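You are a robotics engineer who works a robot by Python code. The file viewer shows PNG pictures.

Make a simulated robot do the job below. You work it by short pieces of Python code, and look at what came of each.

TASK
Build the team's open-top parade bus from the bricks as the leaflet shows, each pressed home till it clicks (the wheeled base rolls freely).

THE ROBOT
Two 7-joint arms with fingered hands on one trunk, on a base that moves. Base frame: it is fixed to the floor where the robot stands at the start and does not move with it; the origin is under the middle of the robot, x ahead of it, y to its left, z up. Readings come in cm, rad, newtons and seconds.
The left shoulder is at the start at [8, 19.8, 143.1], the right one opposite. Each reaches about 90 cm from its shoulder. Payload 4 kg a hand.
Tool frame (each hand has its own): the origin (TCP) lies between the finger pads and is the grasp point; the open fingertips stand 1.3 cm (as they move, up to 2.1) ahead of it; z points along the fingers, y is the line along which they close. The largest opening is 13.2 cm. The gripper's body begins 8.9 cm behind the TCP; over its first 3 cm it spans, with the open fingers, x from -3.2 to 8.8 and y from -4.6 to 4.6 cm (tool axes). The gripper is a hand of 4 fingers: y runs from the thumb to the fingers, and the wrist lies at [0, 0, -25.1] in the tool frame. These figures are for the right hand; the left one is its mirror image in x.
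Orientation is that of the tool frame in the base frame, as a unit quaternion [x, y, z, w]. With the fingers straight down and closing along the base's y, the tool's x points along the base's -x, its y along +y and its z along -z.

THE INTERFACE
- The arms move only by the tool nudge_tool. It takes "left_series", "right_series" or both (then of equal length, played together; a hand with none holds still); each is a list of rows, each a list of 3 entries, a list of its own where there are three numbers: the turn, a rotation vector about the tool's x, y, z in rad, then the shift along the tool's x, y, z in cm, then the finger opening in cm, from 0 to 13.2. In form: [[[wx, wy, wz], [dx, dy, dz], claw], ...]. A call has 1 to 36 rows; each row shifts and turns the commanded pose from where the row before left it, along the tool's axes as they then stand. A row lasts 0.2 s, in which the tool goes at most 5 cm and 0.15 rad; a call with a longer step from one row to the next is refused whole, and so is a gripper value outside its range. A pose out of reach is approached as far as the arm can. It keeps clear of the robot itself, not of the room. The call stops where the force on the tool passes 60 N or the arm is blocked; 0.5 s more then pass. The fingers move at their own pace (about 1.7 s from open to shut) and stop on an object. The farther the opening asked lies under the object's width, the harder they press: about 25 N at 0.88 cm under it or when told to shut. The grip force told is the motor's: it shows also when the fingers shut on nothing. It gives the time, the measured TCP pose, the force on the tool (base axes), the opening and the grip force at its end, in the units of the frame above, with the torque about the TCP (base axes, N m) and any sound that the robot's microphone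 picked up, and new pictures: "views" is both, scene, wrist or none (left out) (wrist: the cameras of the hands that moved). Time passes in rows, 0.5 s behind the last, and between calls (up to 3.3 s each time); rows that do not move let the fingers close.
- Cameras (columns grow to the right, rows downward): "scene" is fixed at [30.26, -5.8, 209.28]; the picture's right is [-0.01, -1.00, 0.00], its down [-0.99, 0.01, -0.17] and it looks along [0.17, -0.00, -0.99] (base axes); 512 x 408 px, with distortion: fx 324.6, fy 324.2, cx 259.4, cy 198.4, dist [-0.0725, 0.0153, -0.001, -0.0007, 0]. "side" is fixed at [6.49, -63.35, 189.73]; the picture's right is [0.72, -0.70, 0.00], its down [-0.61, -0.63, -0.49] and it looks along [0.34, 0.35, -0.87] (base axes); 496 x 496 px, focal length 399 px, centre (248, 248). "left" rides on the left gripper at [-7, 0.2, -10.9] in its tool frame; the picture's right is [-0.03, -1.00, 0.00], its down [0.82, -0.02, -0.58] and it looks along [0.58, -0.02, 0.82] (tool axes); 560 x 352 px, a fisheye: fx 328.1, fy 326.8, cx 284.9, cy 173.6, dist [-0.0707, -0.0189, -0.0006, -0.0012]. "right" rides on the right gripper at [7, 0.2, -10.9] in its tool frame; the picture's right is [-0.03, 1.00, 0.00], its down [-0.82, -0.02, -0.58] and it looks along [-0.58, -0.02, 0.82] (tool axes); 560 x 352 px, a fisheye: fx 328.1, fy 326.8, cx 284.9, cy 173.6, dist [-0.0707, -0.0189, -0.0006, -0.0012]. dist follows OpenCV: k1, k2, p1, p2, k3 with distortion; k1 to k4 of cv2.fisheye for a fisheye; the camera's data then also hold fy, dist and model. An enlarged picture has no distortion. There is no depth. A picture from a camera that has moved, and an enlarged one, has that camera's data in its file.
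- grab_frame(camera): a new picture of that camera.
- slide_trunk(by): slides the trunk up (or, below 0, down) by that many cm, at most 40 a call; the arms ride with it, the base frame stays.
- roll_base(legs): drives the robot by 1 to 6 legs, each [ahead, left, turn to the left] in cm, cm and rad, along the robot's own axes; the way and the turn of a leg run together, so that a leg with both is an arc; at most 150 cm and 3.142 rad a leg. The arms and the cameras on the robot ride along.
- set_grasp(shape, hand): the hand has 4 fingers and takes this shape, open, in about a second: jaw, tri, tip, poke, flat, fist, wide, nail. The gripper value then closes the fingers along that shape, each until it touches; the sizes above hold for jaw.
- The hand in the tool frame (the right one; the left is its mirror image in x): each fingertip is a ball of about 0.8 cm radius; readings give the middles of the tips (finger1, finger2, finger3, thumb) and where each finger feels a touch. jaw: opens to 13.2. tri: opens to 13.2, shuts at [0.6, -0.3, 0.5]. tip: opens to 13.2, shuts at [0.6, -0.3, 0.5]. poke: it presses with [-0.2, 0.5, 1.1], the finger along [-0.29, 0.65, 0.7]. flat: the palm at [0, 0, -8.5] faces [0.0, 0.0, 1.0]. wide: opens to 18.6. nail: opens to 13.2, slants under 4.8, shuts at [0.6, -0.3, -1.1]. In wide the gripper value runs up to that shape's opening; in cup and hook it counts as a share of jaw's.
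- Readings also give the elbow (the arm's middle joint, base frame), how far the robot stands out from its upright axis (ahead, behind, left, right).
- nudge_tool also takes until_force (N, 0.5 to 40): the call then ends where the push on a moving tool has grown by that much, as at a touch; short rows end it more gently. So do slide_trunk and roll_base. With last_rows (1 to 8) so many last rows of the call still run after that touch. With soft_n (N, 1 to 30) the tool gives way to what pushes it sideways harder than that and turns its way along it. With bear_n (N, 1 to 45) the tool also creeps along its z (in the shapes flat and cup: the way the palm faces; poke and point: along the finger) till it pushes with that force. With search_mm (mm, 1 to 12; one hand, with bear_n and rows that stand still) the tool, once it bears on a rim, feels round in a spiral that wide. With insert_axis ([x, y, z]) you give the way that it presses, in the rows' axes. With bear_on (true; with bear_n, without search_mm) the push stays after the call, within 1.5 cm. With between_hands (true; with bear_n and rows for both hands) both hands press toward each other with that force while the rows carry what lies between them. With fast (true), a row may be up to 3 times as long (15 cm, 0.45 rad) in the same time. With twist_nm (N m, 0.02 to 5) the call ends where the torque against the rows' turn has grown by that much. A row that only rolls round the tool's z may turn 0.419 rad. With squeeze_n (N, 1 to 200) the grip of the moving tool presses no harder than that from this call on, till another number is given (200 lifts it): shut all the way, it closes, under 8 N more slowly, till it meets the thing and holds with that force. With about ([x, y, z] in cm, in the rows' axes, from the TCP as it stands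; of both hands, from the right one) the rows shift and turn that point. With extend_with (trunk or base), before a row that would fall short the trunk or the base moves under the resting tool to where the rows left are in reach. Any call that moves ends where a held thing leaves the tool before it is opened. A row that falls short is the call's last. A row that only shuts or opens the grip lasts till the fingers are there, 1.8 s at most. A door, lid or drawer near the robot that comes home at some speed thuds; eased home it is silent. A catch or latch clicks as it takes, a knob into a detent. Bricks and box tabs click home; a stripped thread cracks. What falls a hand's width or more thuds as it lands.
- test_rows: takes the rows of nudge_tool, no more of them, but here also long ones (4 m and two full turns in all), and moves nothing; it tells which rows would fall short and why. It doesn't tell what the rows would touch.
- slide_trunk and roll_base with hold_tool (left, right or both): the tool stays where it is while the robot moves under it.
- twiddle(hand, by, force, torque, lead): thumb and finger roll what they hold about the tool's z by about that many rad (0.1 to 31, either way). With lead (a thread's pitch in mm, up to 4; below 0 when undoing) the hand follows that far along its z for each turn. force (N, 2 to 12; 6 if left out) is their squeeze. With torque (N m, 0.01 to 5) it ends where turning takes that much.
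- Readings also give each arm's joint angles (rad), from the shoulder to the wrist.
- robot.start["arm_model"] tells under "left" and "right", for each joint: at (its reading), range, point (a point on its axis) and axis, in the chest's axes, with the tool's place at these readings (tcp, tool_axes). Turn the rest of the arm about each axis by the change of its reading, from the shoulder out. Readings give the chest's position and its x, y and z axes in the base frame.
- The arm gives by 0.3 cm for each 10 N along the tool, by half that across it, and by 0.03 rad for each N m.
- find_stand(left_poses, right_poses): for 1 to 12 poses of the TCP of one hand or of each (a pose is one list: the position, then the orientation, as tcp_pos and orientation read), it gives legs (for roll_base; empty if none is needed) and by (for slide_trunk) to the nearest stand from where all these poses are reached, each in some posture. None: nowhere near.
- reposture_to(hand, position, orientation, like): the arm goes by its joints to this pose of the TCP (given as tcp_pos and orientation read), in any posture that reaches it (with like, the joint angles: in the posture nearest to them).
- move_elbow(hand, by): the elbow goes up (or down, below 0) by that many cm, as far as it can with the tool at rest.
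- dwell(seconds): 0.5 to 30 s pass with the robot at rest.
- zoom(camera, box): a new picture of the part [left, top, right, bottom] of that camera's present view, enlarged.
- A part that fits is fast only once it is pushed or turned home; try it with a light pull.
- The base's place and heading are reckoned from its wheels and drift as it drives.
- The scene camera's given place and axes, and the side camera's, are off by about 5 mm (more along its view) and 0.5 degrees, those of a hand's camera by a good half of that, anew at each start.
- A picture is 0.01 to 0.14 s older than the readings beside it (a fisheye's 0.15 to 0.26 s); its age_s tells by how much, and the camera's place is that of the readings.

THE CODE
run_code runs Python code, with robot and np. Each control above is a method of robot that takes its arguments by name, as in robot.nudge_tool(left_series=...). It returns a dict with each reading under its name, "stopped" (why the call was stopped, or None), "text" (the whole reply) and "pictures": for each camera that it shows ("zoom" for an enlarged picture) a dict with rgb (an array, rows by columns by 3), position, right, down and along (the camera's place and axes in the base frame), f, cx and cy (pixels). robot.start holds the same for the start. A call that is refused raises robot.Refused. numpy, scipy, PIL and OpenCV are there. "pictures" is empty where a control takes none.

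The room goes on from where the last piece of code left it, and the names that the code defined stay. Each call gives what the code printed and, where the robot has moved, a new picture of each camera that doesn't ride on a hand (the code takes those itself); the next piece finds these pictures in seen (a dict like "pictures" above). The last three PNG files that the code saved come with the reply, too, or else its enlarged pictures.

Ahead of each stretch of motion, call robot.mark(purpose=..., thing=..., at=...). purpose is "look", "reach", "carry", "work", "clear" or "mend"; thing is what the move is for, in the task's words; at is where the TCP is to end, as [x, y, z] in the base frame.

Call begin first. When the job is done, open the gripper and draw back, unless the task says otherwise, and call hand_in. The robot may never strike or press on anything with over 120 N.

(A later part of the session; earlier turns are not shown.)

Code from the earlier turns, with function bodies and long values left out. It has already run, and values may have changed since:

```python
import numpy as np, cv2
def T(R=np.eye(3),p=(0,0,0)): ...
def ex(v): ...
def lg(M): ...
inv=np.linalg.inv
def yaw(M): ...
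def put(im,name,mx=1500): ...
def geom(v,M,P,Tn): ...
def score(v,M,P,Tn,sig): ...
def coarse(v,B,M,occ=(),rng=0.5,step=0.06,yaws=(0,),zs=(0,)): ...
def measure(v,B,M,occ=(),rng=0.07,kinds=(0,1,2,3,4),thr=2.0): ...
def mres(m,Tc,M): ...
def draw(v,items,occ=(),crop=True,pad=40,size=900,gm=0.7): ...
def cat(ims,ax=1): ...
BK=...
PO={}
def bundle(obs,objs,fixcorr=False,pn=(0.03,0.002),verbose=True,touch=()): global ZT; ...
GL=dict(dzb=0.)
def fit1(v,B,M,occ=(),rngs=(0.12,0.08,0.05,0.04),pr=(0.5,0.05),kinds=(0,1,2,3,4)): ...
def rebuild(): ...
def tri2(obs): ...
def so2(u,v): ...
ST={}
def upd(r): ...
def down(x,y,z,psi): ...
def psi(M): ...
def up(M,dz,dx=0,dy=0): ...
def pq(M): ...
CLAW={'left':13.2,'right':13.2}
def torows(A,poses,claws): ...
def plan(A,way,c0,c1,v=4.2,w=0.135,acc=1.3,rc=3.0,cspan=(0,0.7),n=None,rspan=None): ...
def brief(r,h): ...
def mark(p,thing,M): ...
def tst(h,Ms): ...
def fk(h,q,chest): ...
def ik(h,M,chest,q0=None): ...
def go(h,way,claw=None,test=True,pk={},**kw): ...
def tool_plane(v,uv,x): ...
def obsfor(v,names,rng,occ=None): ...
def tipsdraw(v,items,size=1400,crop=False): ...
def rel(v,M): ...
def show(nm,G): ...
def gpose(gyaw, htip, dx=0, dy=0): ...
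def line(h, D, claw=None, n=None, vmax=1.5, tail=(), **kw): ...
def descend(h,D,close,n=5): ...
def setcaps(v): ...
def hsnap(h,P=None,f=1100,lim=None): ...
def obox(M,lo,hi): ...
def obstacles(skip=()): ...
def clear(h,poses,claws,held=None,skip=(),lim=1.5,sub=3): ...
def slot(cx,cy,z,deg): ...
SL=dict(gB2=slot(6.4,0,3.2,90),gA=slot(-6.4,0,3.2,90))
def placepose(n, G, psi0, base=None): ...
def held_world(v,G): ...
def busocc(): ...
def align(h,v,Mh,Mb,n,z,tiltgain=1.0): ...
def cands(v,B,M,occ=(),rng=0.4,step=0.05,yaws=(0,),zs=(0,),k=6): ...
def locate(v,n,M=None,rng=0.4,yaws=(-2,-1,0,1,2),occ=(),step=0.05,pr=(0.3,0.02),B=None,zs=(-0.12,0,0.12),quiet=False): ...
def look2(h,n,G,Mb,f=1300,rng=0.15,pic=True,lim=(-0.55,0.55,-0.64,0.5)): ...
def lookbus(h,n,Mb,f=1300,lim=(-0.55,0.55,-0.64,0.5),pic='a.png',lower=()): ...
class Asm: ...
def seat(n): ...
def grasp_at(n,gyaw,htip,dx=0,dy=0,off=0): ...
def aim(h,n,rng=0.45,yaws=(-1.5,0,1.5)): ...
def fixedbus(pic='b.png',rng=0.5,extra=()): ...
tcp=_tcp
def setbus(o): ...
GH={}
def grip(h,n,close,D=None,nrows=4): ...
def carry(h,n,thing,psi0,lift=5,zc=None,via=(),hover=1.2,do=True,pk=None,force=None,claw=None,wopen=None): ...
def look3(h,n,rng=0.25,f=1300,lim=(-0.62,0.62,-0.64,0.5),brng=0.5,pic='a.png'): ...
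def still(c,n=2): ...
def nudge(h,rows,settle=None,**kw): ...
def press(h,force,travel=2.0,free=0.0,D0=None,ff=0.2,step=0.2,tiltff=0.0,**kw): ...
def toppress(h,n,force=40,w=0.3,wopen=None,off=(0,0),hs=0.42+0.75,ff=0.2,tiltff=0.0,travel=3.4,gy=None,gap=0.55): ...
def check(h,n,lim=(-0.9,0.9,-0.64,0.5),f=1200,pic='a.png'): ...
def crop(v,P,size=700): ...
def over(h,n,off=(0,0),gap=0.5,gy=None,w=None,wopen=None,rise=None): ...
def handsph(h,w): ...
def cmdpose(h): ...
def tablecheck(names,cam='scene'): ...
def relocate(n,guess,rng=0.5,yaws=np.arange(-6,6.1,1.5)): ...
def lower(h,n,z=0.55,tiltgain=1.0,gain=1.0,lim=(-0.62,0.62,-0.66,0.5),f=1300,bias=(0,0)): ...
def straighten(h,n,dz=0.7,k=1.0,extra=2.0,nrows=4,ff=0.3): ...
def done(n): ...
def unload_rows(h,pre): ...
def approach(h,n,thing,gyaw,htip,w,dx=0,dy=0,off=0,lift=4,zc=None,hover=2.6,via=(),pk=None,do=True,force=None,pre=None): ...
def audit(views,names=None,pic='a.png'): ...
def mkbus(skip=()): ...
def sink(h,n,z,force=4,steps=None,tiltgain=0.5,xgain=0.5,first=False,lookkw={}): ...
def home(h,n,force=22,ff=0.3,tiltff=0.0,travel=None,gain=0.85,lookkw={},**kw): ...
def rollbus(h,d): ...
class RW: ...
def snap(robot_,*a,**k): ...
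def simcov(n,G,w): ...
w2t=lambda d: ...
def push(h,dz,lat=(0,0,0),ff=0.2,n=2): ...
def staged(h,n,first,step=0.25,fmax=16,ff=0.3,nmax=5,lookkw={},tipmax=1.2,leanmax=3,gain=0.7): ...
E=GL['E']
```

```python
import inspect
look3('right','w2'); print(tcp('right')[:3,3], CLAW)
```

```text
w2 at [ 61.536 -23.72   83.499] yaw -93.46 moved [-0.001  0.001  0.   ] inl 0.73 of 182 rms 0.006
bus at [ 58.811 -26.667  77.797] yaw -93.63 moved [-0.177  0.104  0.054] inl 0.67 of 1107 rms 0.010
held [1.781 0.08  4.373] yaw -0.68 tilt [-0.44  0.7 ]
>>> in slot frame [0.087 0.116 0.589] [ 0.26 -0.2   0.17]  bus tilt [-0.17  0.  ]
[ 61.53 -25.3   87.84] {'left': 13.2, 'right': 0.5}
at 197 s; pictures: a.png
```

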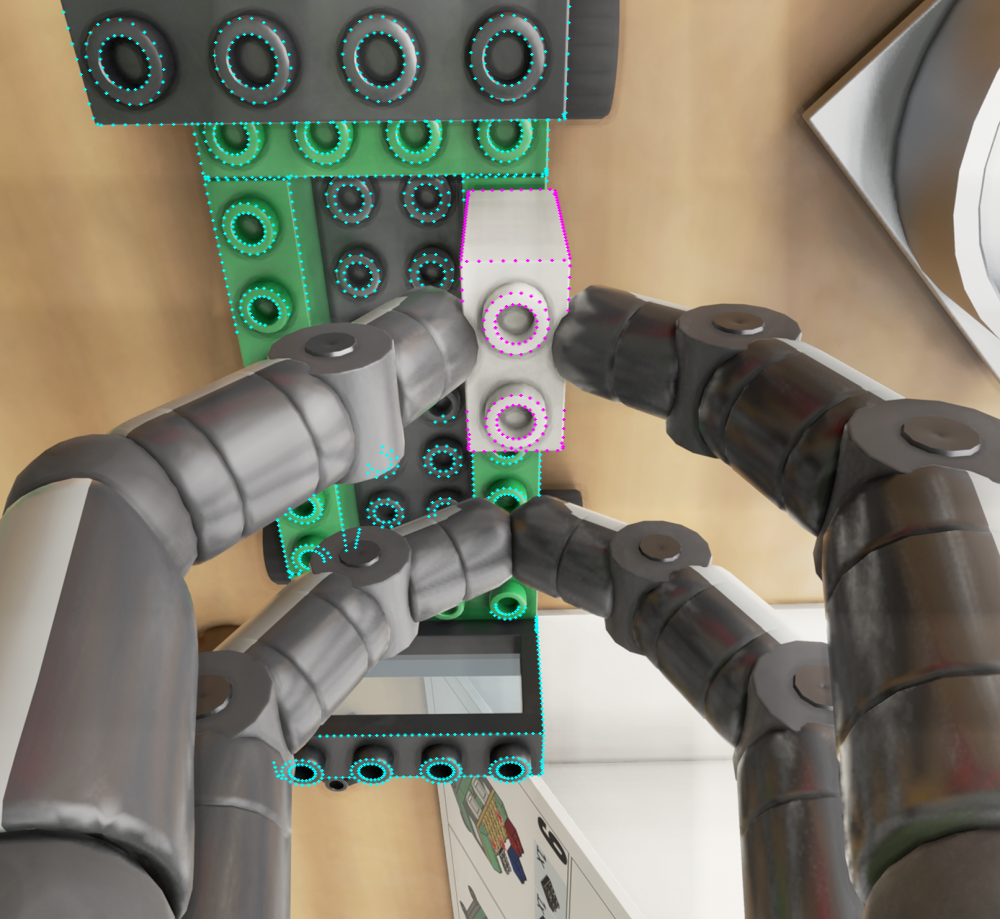

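```python
lower('right','w2',z=0.52,gain=0.8,tiltgain=0.5)
```

```text
move [ 0.064 -0.087  0.069  0.002  0.002  0.002]
t 197.8 right [ 61.41 -25.34  87.75] psi -92.76 tilt [-0.43 -0.88] F [-0.1, 0.2, -0.8] Tq [-0.01, -0.02, -0.01] w 0.91 g 11.0  
    left_mean force: [0.31, -0.25, -0.21] | right_mean force: [-0.21, 0.01, -0.17] | right_touch: [[1.81, 0.9, 0.52], -, -, [1.81, -0.66, 0.54]] | right joints allow a turn about the tool's z of: [0.349, -5.585]
w2 at [ 61.485 -23.622  83.484] yaw -93.53 moved [-0.    -0.     0.001] inl 0.74 of 182 rms 0.007
bus at [ 58.895 -26.631  77.852] yaw -93.73 moved [-0.093  0.14   0.108] inl 0.67 of 1151 rms 0.010
held [1.781 0.079 4.372] yaw -0.66 tilt [-0.47  0.71]
>>> in slot frame [ 0.022 -0.023  0.512] [ 0.25 -0.2   0.19]  bus tilt [-0.12  0.08]
at 198 s; pictures: scene, side, a.png
```

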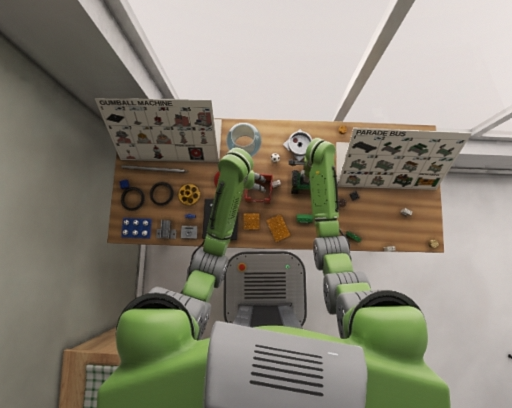

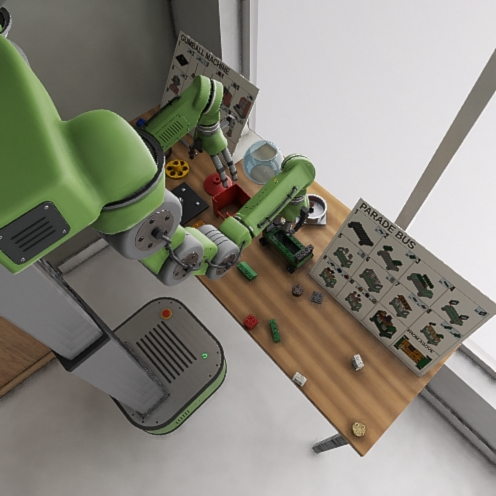

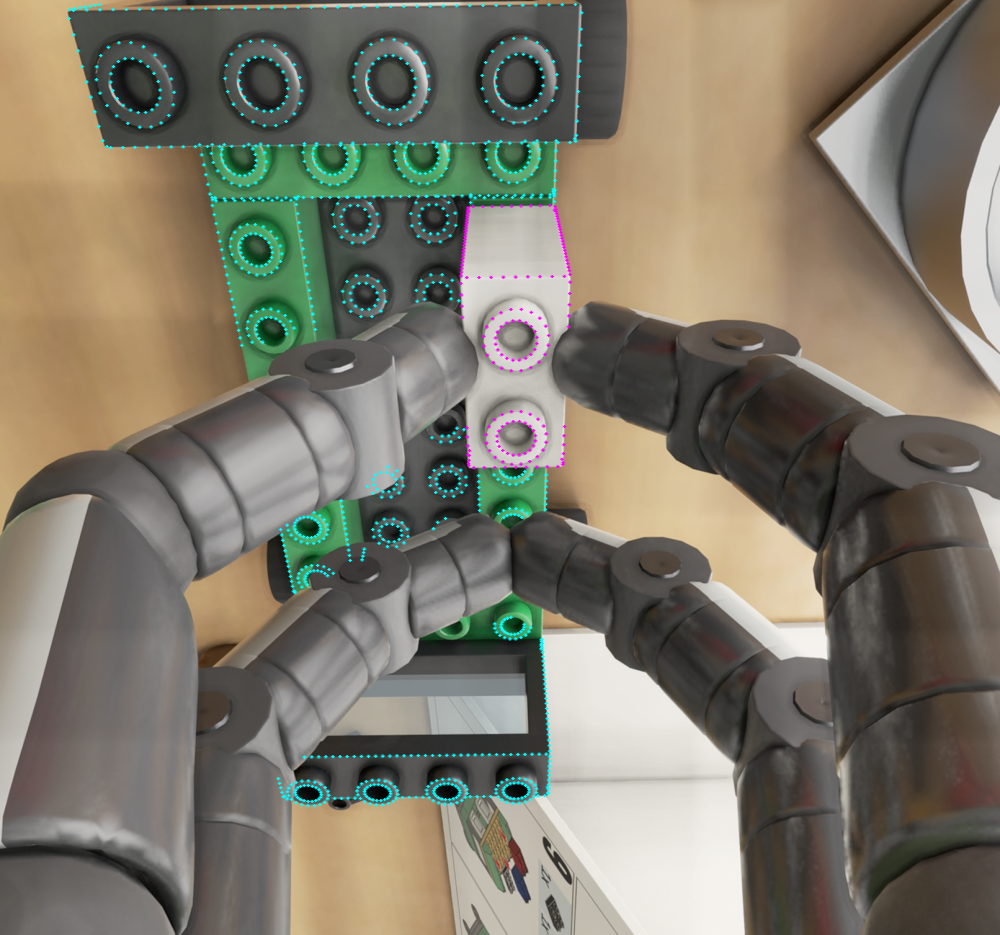

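```python
staged('right','w2',GL['E'][2]+0.25,step=0.2,fmax=9,nmax=3)
```

```text
t 199.4 right [ 61.47 -25.31  87.23] psi -92.76 tilt [-0.42 -0.72] F [0.9, -0.1, 3.9] Tq [0.05, 0.0, -0.02] w 0.92 g 11.8  
    left_mean force: [0.52, 0.01, 0.1] | right_mean force: [0.63, 0.27, 4.4] | right_touch: [[1.78, 0.85, 0.47], -, -, [1.99, -0.76, 0.53]] | right joints allow a turn about the tool's z of: [0.349, -5.585]
w2 at [ 61.513 -23.863  83.218] yaw -93.50 moved [ 0.023 -0.175  0.193] inl 0.56 of 182 rms 0.009
bus at [ 58.962 -27.105  77.867] yaw -93.63 moved [-0.027 -0.334  0.123] inl 0.68 of 1201 rms 0.009
held [1.606 0.113 4.181] yaw -0.56 tilt [ 0.33 -3.  ]
>>> in slot frame [-0.207 -0.061  0.226] [ 0.87 -3.73  0.16]  bus tilt [-0.03  0.1 ]
no click
at 200 s; pictures: scene, side, a.png
```

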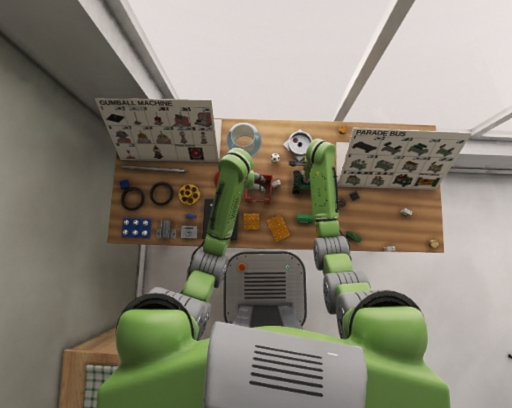

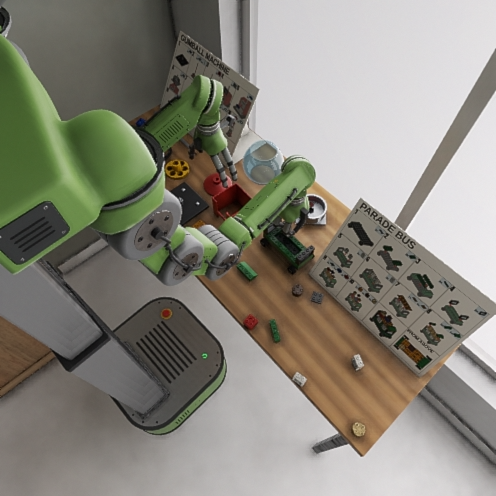

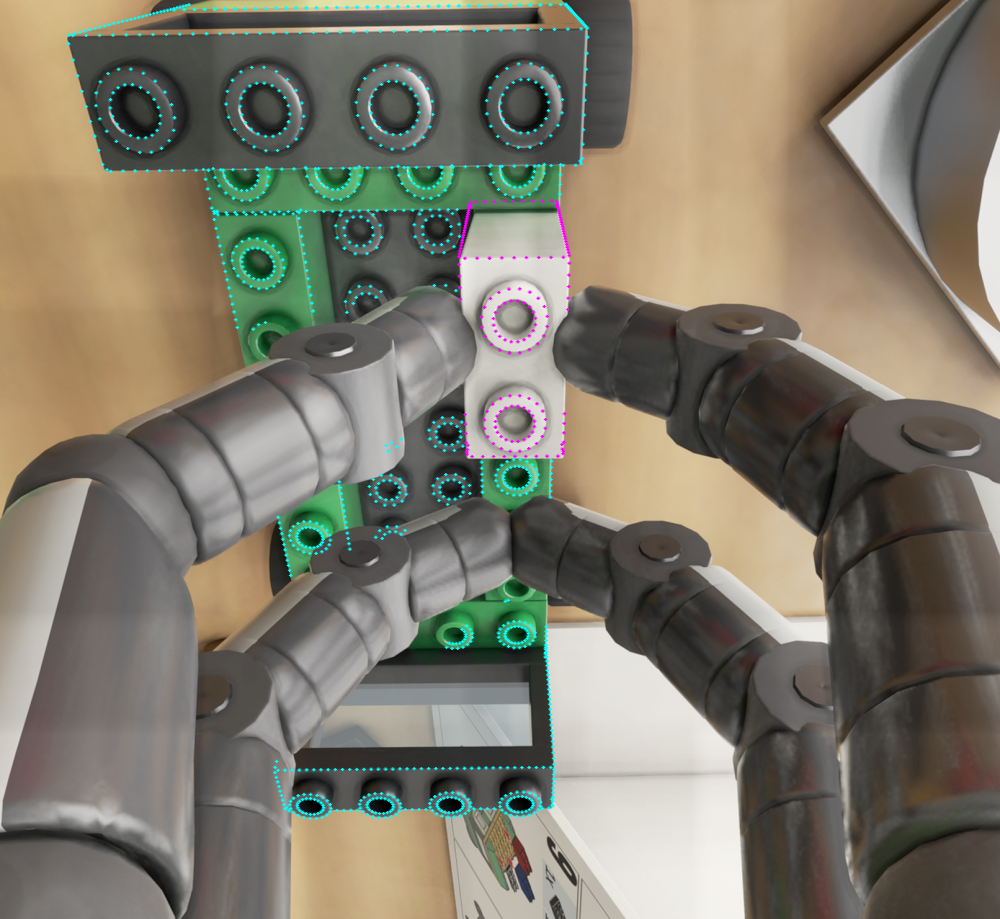

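```python
v,Mh,Mb=GL['look']
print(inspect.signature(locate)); 
for t in (-2,-4,-6,-8):
    M0=Mh@T(p=[0,0,3.8])@ex(np.r_[0,0,0,0,np.radians(t),0])@T(p=[0,0,-3.8])
    M1,m=locate(v,'w2',M0,rng=0.1,step=0.05,yaws=(0,),pr=(0.3,0.2))
    E=lg(inv(Mb@SL['w2'])@M1); print(t,E[:3],np.degrees(E[3:]).round(2)); show('G',rel(v,M1))
z=robot.zoom(camera='side',box=[255,210,325,280])
```

```text
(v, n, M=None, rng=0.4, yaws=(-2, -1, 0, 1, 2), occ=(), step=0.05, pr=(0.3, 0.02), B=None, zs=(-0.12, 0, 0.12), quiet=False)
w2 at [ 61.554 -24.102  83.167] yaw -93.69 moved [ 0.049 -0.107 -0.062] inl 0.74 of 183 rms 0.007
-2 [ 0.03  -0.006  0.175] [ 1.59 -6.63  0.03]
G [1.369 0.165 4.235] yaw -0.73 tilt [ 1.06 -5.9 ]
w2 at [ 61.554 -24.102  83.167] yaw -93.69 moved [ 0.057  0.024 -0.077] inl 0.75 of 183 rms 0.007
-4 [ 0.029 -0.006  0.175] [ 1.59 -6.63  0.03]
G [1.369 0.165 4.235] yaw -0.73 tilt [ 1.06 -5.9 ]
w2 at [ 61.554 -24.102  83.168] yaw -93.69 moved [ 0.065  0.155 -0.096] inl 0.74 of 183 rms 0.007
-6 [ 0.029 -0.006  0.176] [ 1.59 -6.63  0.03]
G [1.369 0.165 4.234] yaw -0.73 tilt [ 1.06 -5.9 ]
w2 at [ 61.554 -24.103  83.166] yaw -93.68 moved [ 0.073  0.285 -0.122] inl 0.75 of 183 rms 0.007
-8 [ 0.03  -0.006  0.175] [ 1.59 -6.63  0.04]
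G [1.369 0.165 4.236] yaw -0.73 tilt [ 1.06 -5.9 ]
at 200 s; pictures: 1924_zoom.png
```

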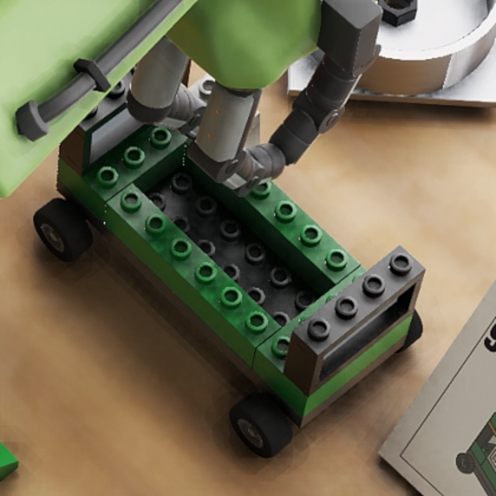

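```python
GH['w2']=rel(v,M1)
def look4(h,n,tilts=(-4,0,4),rng=0.15,f=1300,lim=(-0.62,0.62,-0.64,0.5),brng=0.6,pic='a.png',piv=None):
    """as look3, but tries several leans about the pinch axis"""
    v=hsnap(h,f=f,lim=lim); G=GH[n]; best=None
    for t in tilts:
        G0=T(p=[G[0,3],0,0.5])@ex(np.r_[0,0,0,0,np.radians(t),0])@T(p=[-G[0,3],0,-0.5])@G
        M,m=locate(v,n,held_world(v,G0),rng=rng,step=0.05,yaws=(0,),pr=(0.3,0.2),quiet=True)
        s=m if np.isscalar(m) else None
        if best is None or SC(m)>best[0]: best=(SC(m),M,m)
    _,Mh,m1=best; print(n,'score',round(best[0],3))
    Mb,m2=locate(v,'bus',PO['base'],occ=[(BK[n],Mh)],rng=brng,yaws=(0,))
    E=lg(inv(Mb@SL[n])@Mh); GH[n]=rel(v,Mh); show('held',GH[n]); print('>>> in slot frame',E[:3],np.degrees(E[3:]).round(2),' bus tilt',np.degrees(lg(inv(PO['base'])@Mb)[3:5]).round(2))
    if pic: put(draw(v,[(BK[n],Mh),(BK['bus'],Mb)],crop=False,size=1000),pic)
    GL['look']=(v,Mh,Mb); GL['E']=E; GL['ms']=(m1,m2); return v,Mh,Mb
print(type(m), m if not hasattr(m,'shape') else m.shape) if not isinstance(m,(dict,tuple,list)) else print([type(k) for k in m], list(m)[:6] if isinstance(m,dict) else '')
```

```text
[<class 'str'>, <class 'str'>, <class 'str'>, <class 'str'>, <class 'str'>, <class 'str'>, <class 'str'>, <class 'str'>, <class 'str'>, <class 'str'>, <class 'str'>, <class 'str'>, <class 'str'>, <class 'str'>, <class 'str'>] ['C', 'Ci', 'R', 'y', 'n', 'tot']
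at 200 s; pictures: none, as the robot has not moved
```

```python
SC=lambda m: -1 if m is None else m['n']/m['tot']-m['rms']*2
r,ck,F=push('right',0.2,lat=(0.03,-0.05,0),ff=0.1,n=1); print(ck,F)
look4('right','w2',tilts=(-4,0,3,6))
```

```text
t 200.4 right [ 61.32 -25.4   87.33] psi -92.92 tilt [-0.5  -0.47] F [1.4, 0.1, 6.2] Tq [0.1, -0.01, -0.02] w 0.93 g 11.8  
    left_mean force: [-0.23, -0.15, 0.27] | right_mean force: [1.15, -0.11, 6.33] | right_touch: [[1.88, 0.91, 0.47], -, -, [1.84, -0.64, 0.42]] | right joints allow a turn about the tool's z of: [0.349, -5.585]
False 6.33
w2 score 0.731
bus at [ 58.93  -26.907  77.766] yaw -93.54 moved [-0.058 -0.136  0.023] inl 0.67 of 1169 rms 0.009
held [1.426 0.177 4.214] yaw -0.57 tilt [ 1.14 -4.98]
>>> in slot frame [ 0.024 -0.006  0.152] [ 1.9  -5.53  0.12]  bus tilt [-0.16  0.12]
at 200 s; pictures: scene, side, a.png
```

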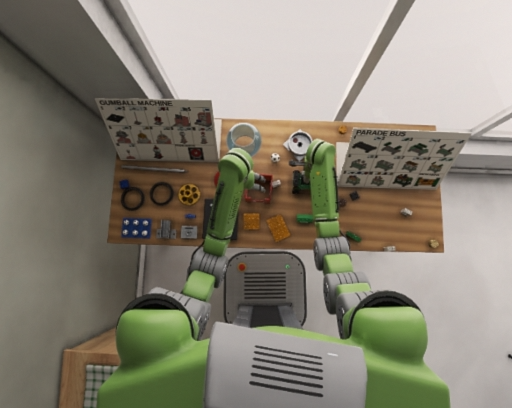

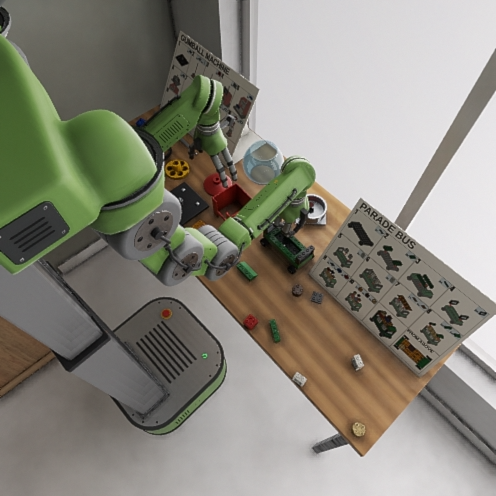

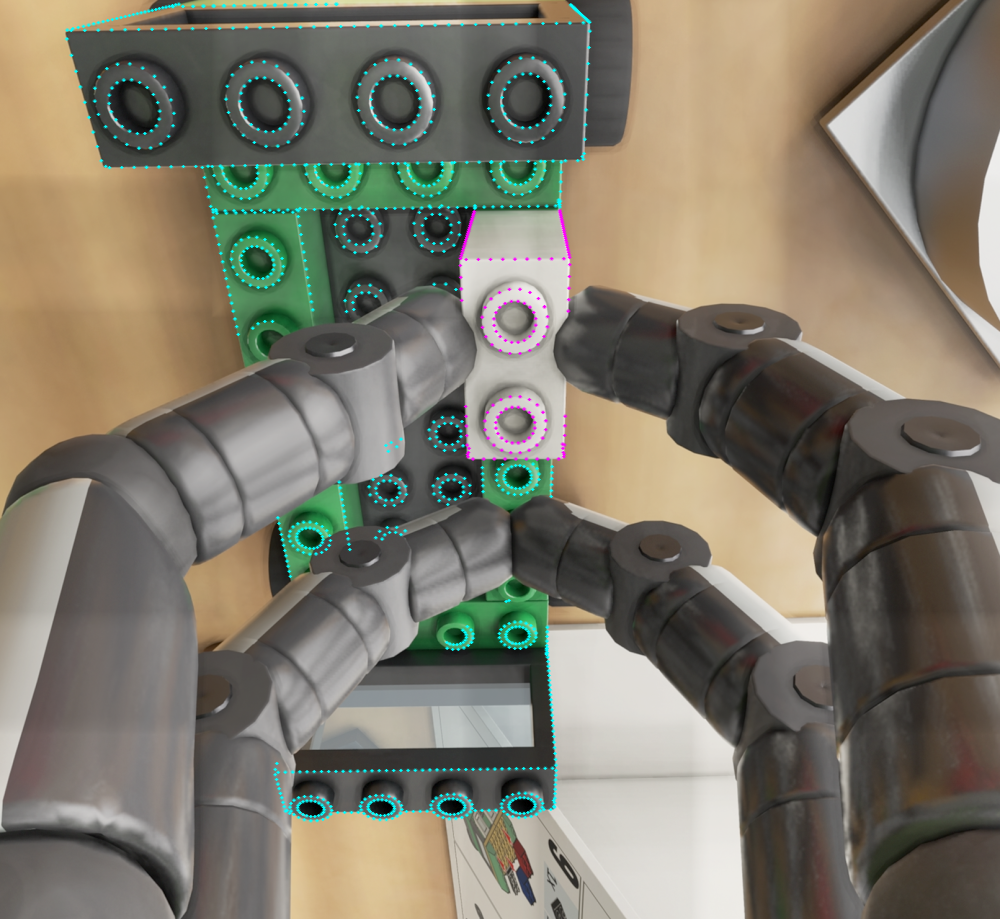

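```python
r,ck,F=push('right',0.2,lat=(0.13,-0.03,0),ff=0.1,n=1); print(ck,F)
look4('right','w2',tilts=(-3,0,3,6))
```

```text
t 201.4 right [ 61.4  -25.33  87.25] psi -92.92 tilt [-0.42 -0.39] F [-0.3, -0.5, 7.4] Tq [0.12, 0.02, -0.05] w 0.94 g 12.5  
    left_mean force: [0.08, 0.45, -0.06] | right_mean force: [0.32, -0.1, 7.36] | right_touch: [[1.83, 0.8, 0.54], -, -, [1.84, -0.69, 0.45]] | right joints allow a turn about the tool's z of: [0.349, -5.585] | heard: click
True 7.36
w2 score 0.728
bus at [ 58.872 -26.814  77.752] yaw -93.51 moved [-0.116 -0.043  0.008] inl 0.67 of 1072 rms 0.010
held [1.727 0.086 4.223] yaw -0.58 tilt [-0.14  0.3 ]
>>> in slot frame [ 0.015 -0.009 -0.017] [ 0.6  -0.16  0.14]  bus tilt [-0.19  0.07]
at 201 s; pictures: scene, side, a.png
```

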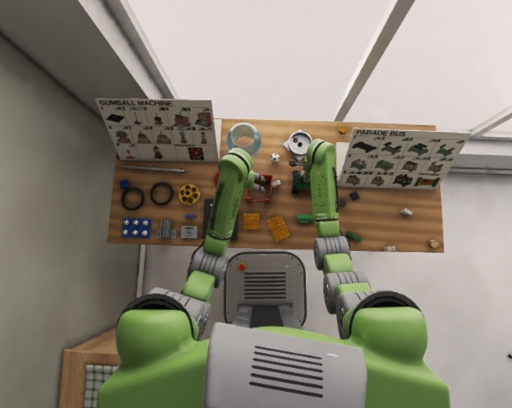

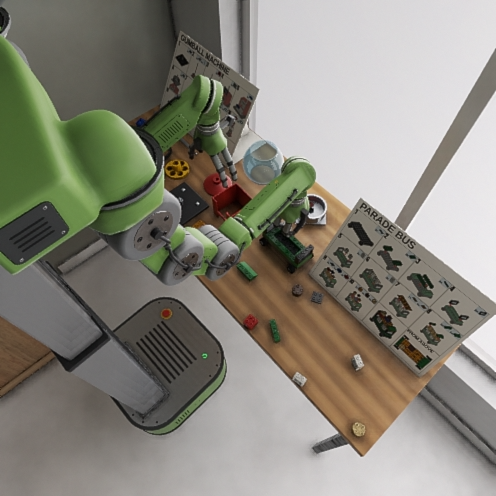

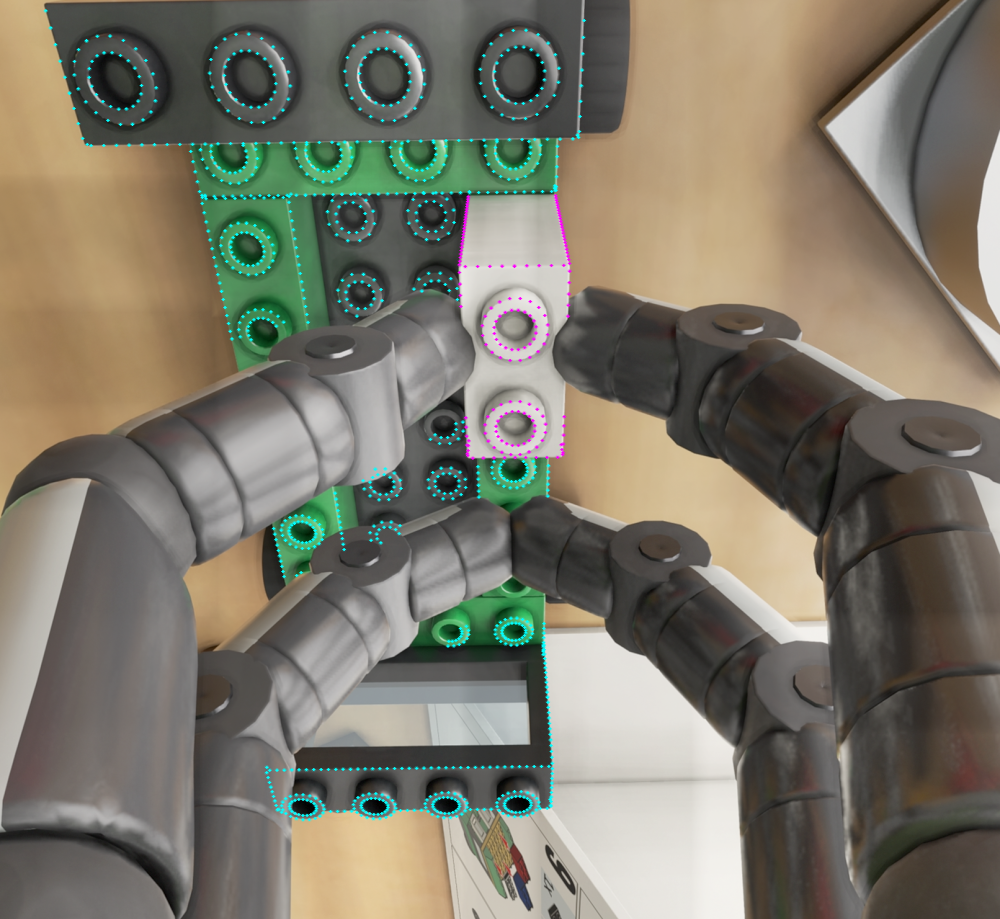

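```python
done('w2')
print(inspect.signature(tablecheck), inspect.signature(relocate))
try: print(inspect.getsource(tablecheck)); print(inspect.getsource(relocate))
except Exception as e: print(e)
approach('right','w3','white window',0,3.8,2.8,off=+1.8,pre=2.8,lift=5,zc=92,do=False)
```

```text
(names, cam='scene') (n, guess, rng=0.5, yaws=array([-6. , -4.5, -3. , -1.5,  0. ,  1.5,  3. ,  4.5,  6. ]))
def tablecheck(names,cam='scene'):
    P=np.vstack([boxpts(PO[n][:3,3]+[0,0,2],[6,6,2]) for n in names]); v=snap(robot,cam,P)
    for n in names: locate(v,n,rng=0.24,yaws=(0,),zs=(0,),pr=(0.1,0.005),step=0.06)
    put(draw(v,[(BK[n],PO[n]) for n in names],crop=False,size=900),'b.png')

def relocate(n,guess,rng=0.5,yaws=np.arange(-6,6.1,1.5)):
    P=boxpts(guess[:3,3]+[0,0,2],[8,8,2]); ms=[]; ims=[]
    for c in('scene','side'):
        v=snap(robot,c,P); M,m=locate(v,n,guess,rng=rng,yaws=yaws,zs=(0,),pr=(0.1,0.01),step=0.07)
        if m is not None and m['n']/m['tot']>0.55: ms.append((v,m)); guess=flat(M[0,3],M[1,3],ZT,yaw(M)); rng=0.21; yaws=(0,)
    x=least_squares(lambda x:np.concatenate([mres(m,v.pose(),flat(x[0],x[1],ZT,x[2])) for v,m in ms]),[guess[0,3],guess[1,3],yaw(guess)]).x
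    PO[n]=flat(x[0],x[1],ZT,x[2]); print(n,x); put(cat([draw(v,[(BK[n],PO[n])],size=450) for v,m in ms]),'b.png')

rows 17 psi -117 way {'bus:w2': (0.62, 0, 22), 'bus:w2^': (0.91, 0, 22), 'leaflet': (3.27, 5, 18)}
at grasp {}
at 201 s; pictures: scene, side
```

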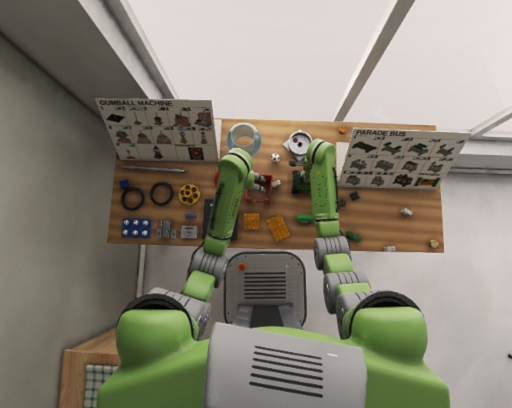

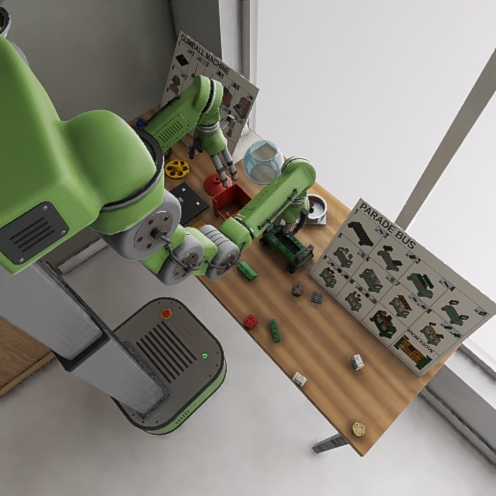

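```python
tablecheck(['w3','w4','tan'])
D=approach('right','w3','white window',0,3.8,2.8,off=+1.8,pre=2.8,lift=5,zc=90,via=[[52,-33,92.5]])
```

```text
w3 at [ 46.306 -65.316  77.753] yaw -116.98 moved [ 0.008 -0.014  0.01 ] inl 0.75 of 237 rms 0.015
w4 at [ 31.619 -57.295  77.733] yaw -81.39 moved [-0.038 -0.014 -0.011] inl 0.67 of 242 rms 0.022
tan at [ 33.315 -76.031  77.759] yaw -62.84 moved [-0.003 -0.017  0.016] inl 0.76 of 230 rms 0.019
rows 17 psi -117 way {'bus:w2': (0.62, 0, 22), 'bus:w2^': (0.91, 0, 22)}
at grasp {}
t 202.9 right [ 61.43 -25.45  86.93] psi -92.92 tilt [-0.26 -0.72] F [0.2, -0.4, -0.7] Tq [0.01, 0.0, -0.01] w 2.75 g 0.0  
    right joints allow a turn about the tool's z of: [0.349, -5.585]
t 207.5 right [ 47.07 -63.68  84.7 ] psi -116.91 tilt [-0.08 -0.32] F [-0.4, -1.3, 0.9] Tq [-0.01, -0.01, -0.01] w 2.81 g 0.0  
    left_mean force: [0.16, -0.12, 0.34] | right_mean force: [-0.01, -0.02, 0.08] | right joints allow a turn about the tool's z of: [0.873, -5.236]
w3 at [ 46.428 -65.054  77.946] yaw -117.01 moved [0.13  0.248 0.202] inl 0.75 of 201 rms 0.007
brick [-1.471  0.083  6.797] yaw 0.01 tilt [-0.16  0.02]
to go [ 0.327  0.094  2.497  0.003  0.    -0.   ]
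at 208 s; pictures: scene, side, b.png, a.png
```

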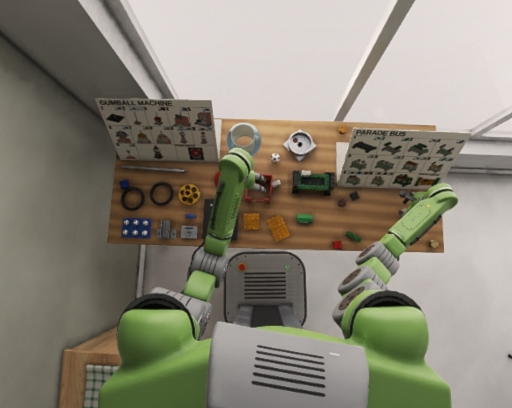

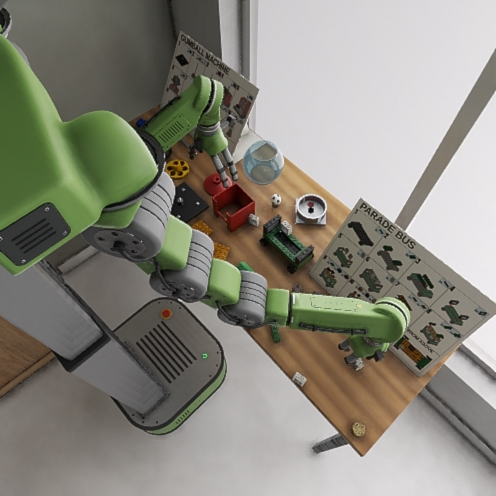

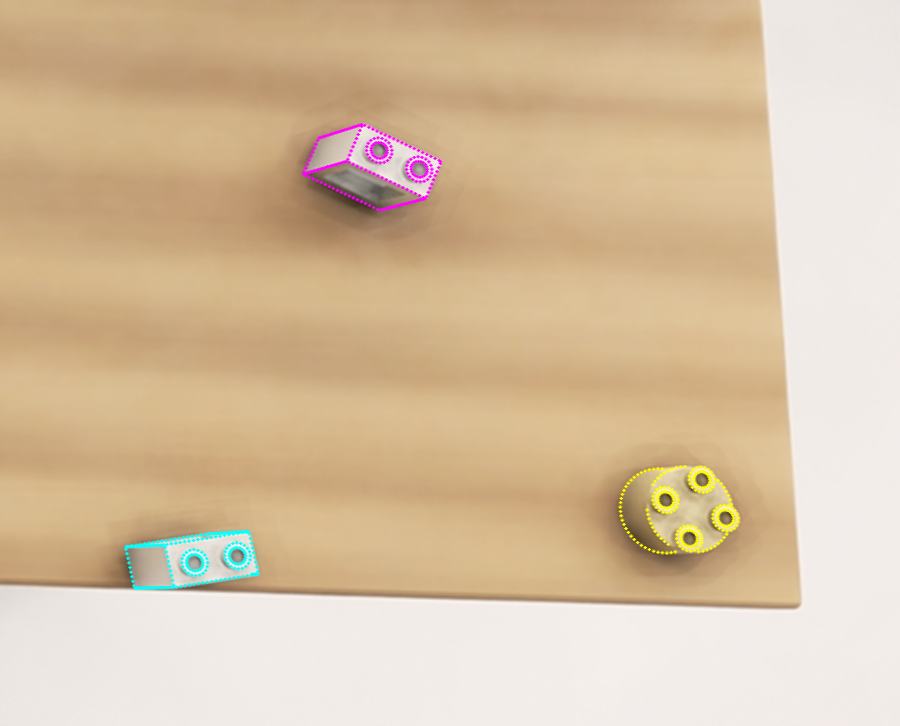

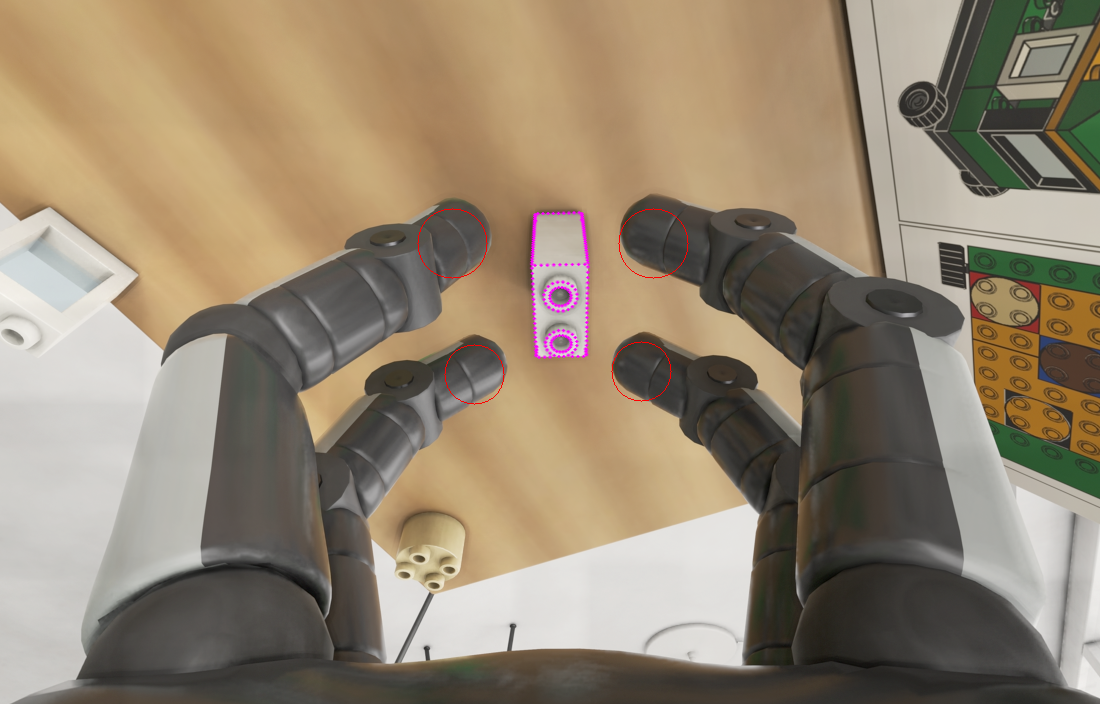

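```python
v=grip('right','w3',0.5)
```

```text
t 214.2 right [ 47.25 -63.41  82.2 ] psi -117.07 tilt [ 0.02 -0.26] F [0.0, 0.7, 0.0] Tq [-0.01, 0.02, -0.03] w 1.24 g 21.6  
    left_mean force: [0.02, -0.05, 0.06] | right_mean force: [-0.09, -0.03, -0.09] | right_touch: [-, [-1.8, 0.81, 0.43], [-1.86, -0.67, 0.39], -] | right joints allow a turn about the tool's z of: [0.698, -5.236]
[[1.81, 0.42, 0.08], [-1.78, 1.3, 0.34], [-1.82, -1.18, 0.4], [1.81, -0.59, 0.24]]
w3 at [ 46.373 -65.189  77.971] yaw -116.94 moved [ 0.033 -0.024  0.106] inl 0.77 of 130 rms 0.007
held [-1.807  0.04   4.194] yaw 0.11 tilt [-0.59  0.25]
at 218 s; pictures: scene, side, a.png
```

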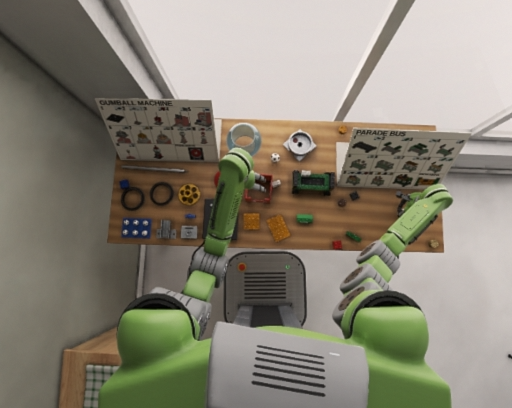

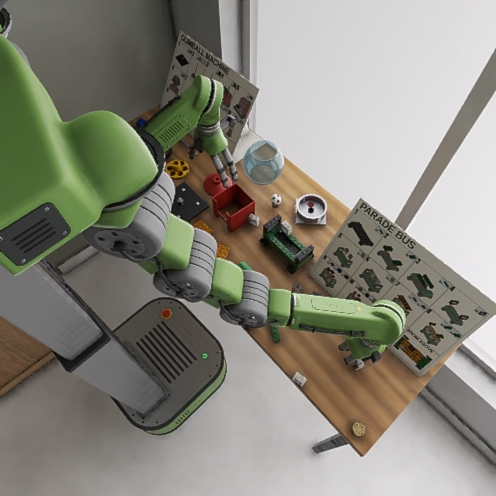

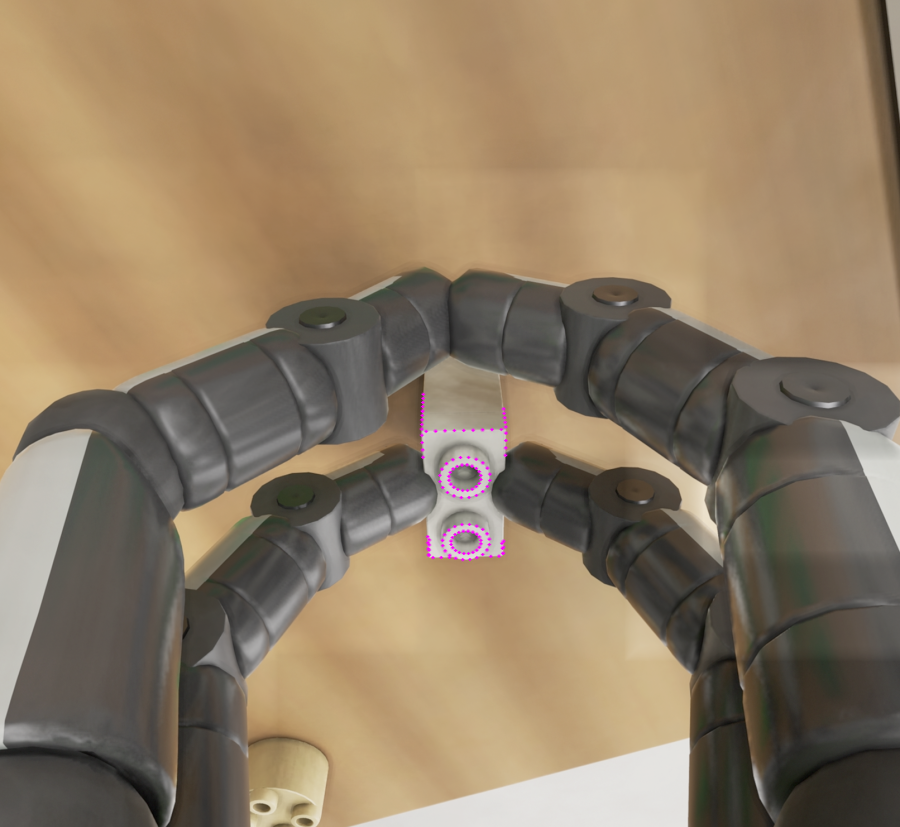

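```python
print(PO['base'][:3,3],yaw(PO['base']))
o=fixedbus(); print(o)
GL['w']=0.5
carry('right','w3','white window',-93,lift=8,zc=90.6,via=[[50,-33,91]],do=False)
```

```text
[ 58.872 -26.814  77.744] -93.50568630084489
bus at [ 58.974 -27.016  77.742] yaw -93.61 moved [ 0.101 -0.203 -0.002] inl 0.72 of 2770 rms 0.021
bus at [ 58.929 -27.032  77.802] yaw -93.63 moved [ 0.057 -0.219  0.059] inl 0.71 of 2559 rms 0.018
[(<View object at 0x7f86686772b0>, array([[ -0.063,   0.998,  -0.   ,  58.974],
       [ -0.998,  -0.063,   0.   , -27.016],
       [  0.   ,   0.   ,   1.   ,  77.742],
       [  0.   ,   0.   ,   0.   ,   1.   ]]), {'C': array([[  0.999,   0.052,  -0.006,  21.343],
       [  0.05 ,  -0.984,  -0.17 ,  -6.044],
       [ -0.015,   0.17 ,  -0.985, 134.468],
       [  0.   ,   0.   ,   0.   ,   1.   ]]), 'Ci': array([[  0.999,   0.05 ,  -0.015, -19.015],
       [  0.052,  -0.984,   0.17 , -29.841],
       [ -0.006,  -0.17 ,  -0.985, 131.612],
       [  0.   ,   0.   ,   0.   ,   1.   ]]), 'R': array([[-150.972,   10.268,  -19.617,  -64.92 , -938.831,    1.729],
       [   0.   , -147.247,  -34.217,  860.946,    4.057,  -25.051],
       [   0.   ,    0.   ,    7.557,  -27.343,  -45.376,  -51.565],
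       [   0.   ,    0.   ,    0.   , -277.439,    0.174,   12.525],
       [   0.   ,    0.   ,    0.   ,    0.   , -343.138,  338.324],
       [   0.   ,    0.   ,    0.   ,    0.   ,    0.   , -669.653]]), 'y': array([-0.04 ,  0.042, -0.009, -0.15 ,  0.323,  0.882]), 'n': np.float64(2003.8047676641881), 'tot': 2770, 'rms': np.float64(0.021151238217327537), 'off': array([ 0.19 , -0.02 , -0.019, ...,  0.13 ,  0.496,  0.463], shape=(2700,)), 'nrm': array([[ 0.972, -0.235],
       [ 0.726, -0.688],
       [ 0.298, -0.954],
       ...,
       [ 0.9  ,  0.437],
       [ 0.9  ,  0.437],
       [ 0.9  ,  0.437]], shape=(2700, 2)), 'uv': array([[136.153, 153.372],
       [134.429, 150.219],
       [131.34 , 148.296],
       ...,
       [128.53 ,  77.978],
       [128.834,  77.35 ],
       [129.14 ,  76.72 ]], shape=(2700, 2)), 'K': array([0, 0, 0, ..., 3, 3, 3], shape=(2700,)), 'sc': np.float64(15.114253092882945), 'ww': array([0.975, 0.974, 0.981, ..., 0.759, 0.496, 0.516], shape=(2700,)), 'P': array([[-3.546, -0.678,  3.62 ],
       [-3.668, -0.468,  3.62 ],
       [-3.878, -0.346,  3.62 ],
       ...,
       [-4.78 ,  3.18 ,  8.56 ],
       [-4.78 ,  3.18 ,  8.72 ],
       [-4.78 ,  3.18 ,  8.88 ]], shape=(2700, 3)), 'res': array([ 0.007, -0.007, -0.006, ...,  0.01 ,  0.035,  0.033], shape=(2700,))}), (<View object at 0x7f8668677930>, array([[ -0.063,   0.998,   0.001,  58.929],
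       [ -0.998,  -0.063,  -0.   , -27.032],
       [ -0.   ,  -0.001,   1.   ,  77.802],
       [  0.   ,   0.   ,   0.   ,   1.   ]]), {'C': array([[  0.651,   0.759,   0.002,  12.248],
       [  0.661,  -0.565,  -0.494,   0.774],
       [ -0.374,   0.323,  -0.87 , 128.748],
       [  0.   ,   0.   ,   0.   ,   1.   ]]), 'Ci': array([[  0.651,   0.661,  -0.374,  39.627],
       [  0.759,  -0.565,   0.323, -50.44 ],
       [  0.002,  -0.494,  -0.87 , 112.303],
       [  0.   ,   0.   ,   0.   ,   1.   ]]), 'R': array([[ -183.526,   -22.772,    55.919,   143.298, -1203.783,   -17.25 ],
       [    0.   ,  -175.285,   -81.855,  1066.096,    -4.881,    25.943],
       [    0.   ,     0.   ,   -11.336,    13.255,  -188.488,   -98.7  ],
       [    0.   ,     0.   ,     0.   ,  -366.407,    35.575,  -122.013],
       [    0.   ,     0.   ,     0.   ,     0.   ,  -556.47 ,   555.704],
       [    0.   ,     0.   ,     0.   ,     0.   ,     0.   ,  -707.184]]), 'y': array([-0.046, -0.011, -0.056,  0.39 ,  0.066,  0.698]), 'n': np.float64(1829.607704777748), 'tot': 2559, 'rms': np.float64(0.018091184875104603), 'off': array([-0.654, -0.113,  0.119, ...,  0.136,  0.158,  0.143], shape=(2529,)), 'nrm': array([[ 0.798,  0.603],
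       [ 0.856, -0.516],
       [ 0.497, -0.868],
       ...,
       [-0.597, -0.802],
       [-0.597, -0.802],
       [-0.597, -0.802]], shape=(2529, 2)), 'uv': array([[199.004, 276.402],
       [199.355, 268.833],
       [196.247, 265.855],
       ...,
       [228.568, 178.123],
       [226.113, 179.952],
       [223.656, 181.782]], shape=(2529, 2)), 'K': array([0, 0, 0, ..., 2, 2, 2], shape=(2529,)), 'sc': np.float64(19.344137874691416), 'ww': array([0.476, 0.967, 0.96 , ..., 0.954, 0.944, 0.955], shape=(2529,)), 'P': array([[-3.546, -0.678,  3.62 ],
       [-3.878, -0.346,  3.62 ],
       [-4.122, -0.346,  3.62 ],
       ...,
       [-4.78 ,  2.053,  8.96 ],
       [-4.78 ,  1.88 ,  8.96 ],
       [-4.78 ,  1.707,  8.96 ]], shape=(2529, 3)), 'res': array([-0.037, -0.006,  0.007, ...,  0.008,  0.009,  0.008], shape=(2529,))})]
rows 17 psi -94 way {'bus:kB^': (-0.42, 11, 66), 'bus:kB': (-0.2, 12, 66), 'bus:w2': (0.67, 15, 33), 'bus:lA^': (0.84, 15, 56), 'bus:gB2^': (0.85, 15, 64), 'bus:w2^': (0.85, 15, 33)}
at seat {'bus:w2': (0.54, 1, 33), 'bus:w2^': (0.85, 0, 33)}
at 226 s; pictures: scene, side, b.png
```

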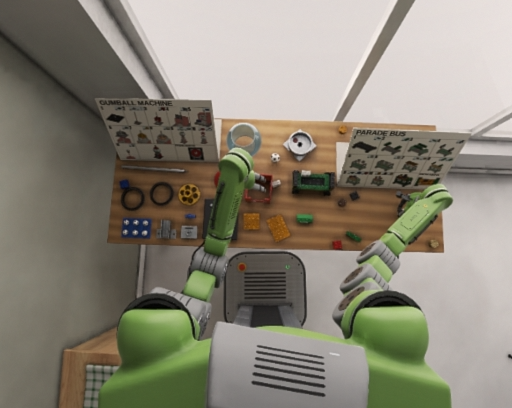

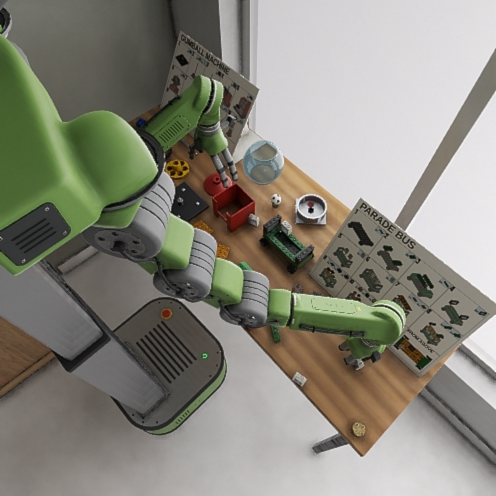

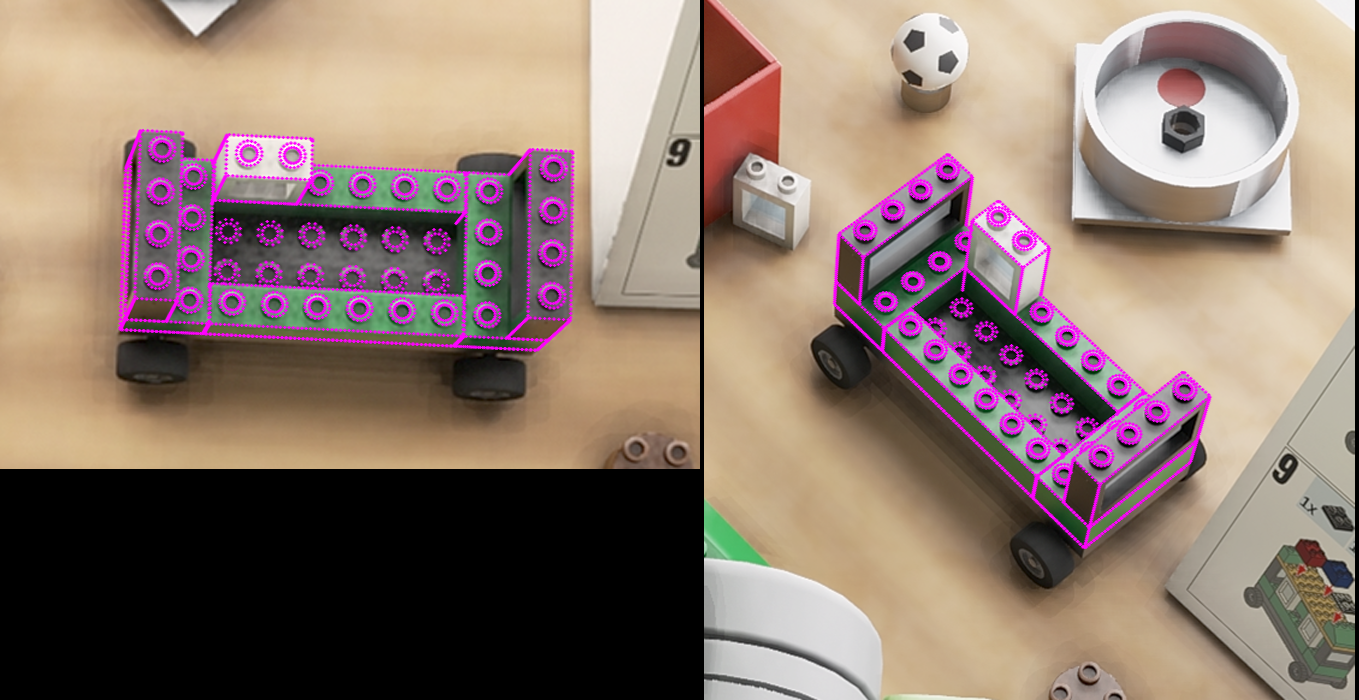

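```python
setbus(o)
carry('right','w3','white window',-93,lift=8,zc=91.8,via=[[50,-31,92.5]],do=False)
```

```text
bus [ 58.967 -27.012 -93.656  -0.004]
rows 17 psi -94 way {'bus:w2': (0.67, 15, 33), 'bus:lA^': (0.84, 15, 56), 'bus:gB2^': (0.85, 15, 64), 'bus:w2^': (0.85, 15, 33), 'bus:kB^': (0.86, 11, 66)}
at seat {'bus:w2': (0.54, 1, 33), 'bus:w2^': (0.85, 0, 33)}
at 228 s; pictures: scene, side
```

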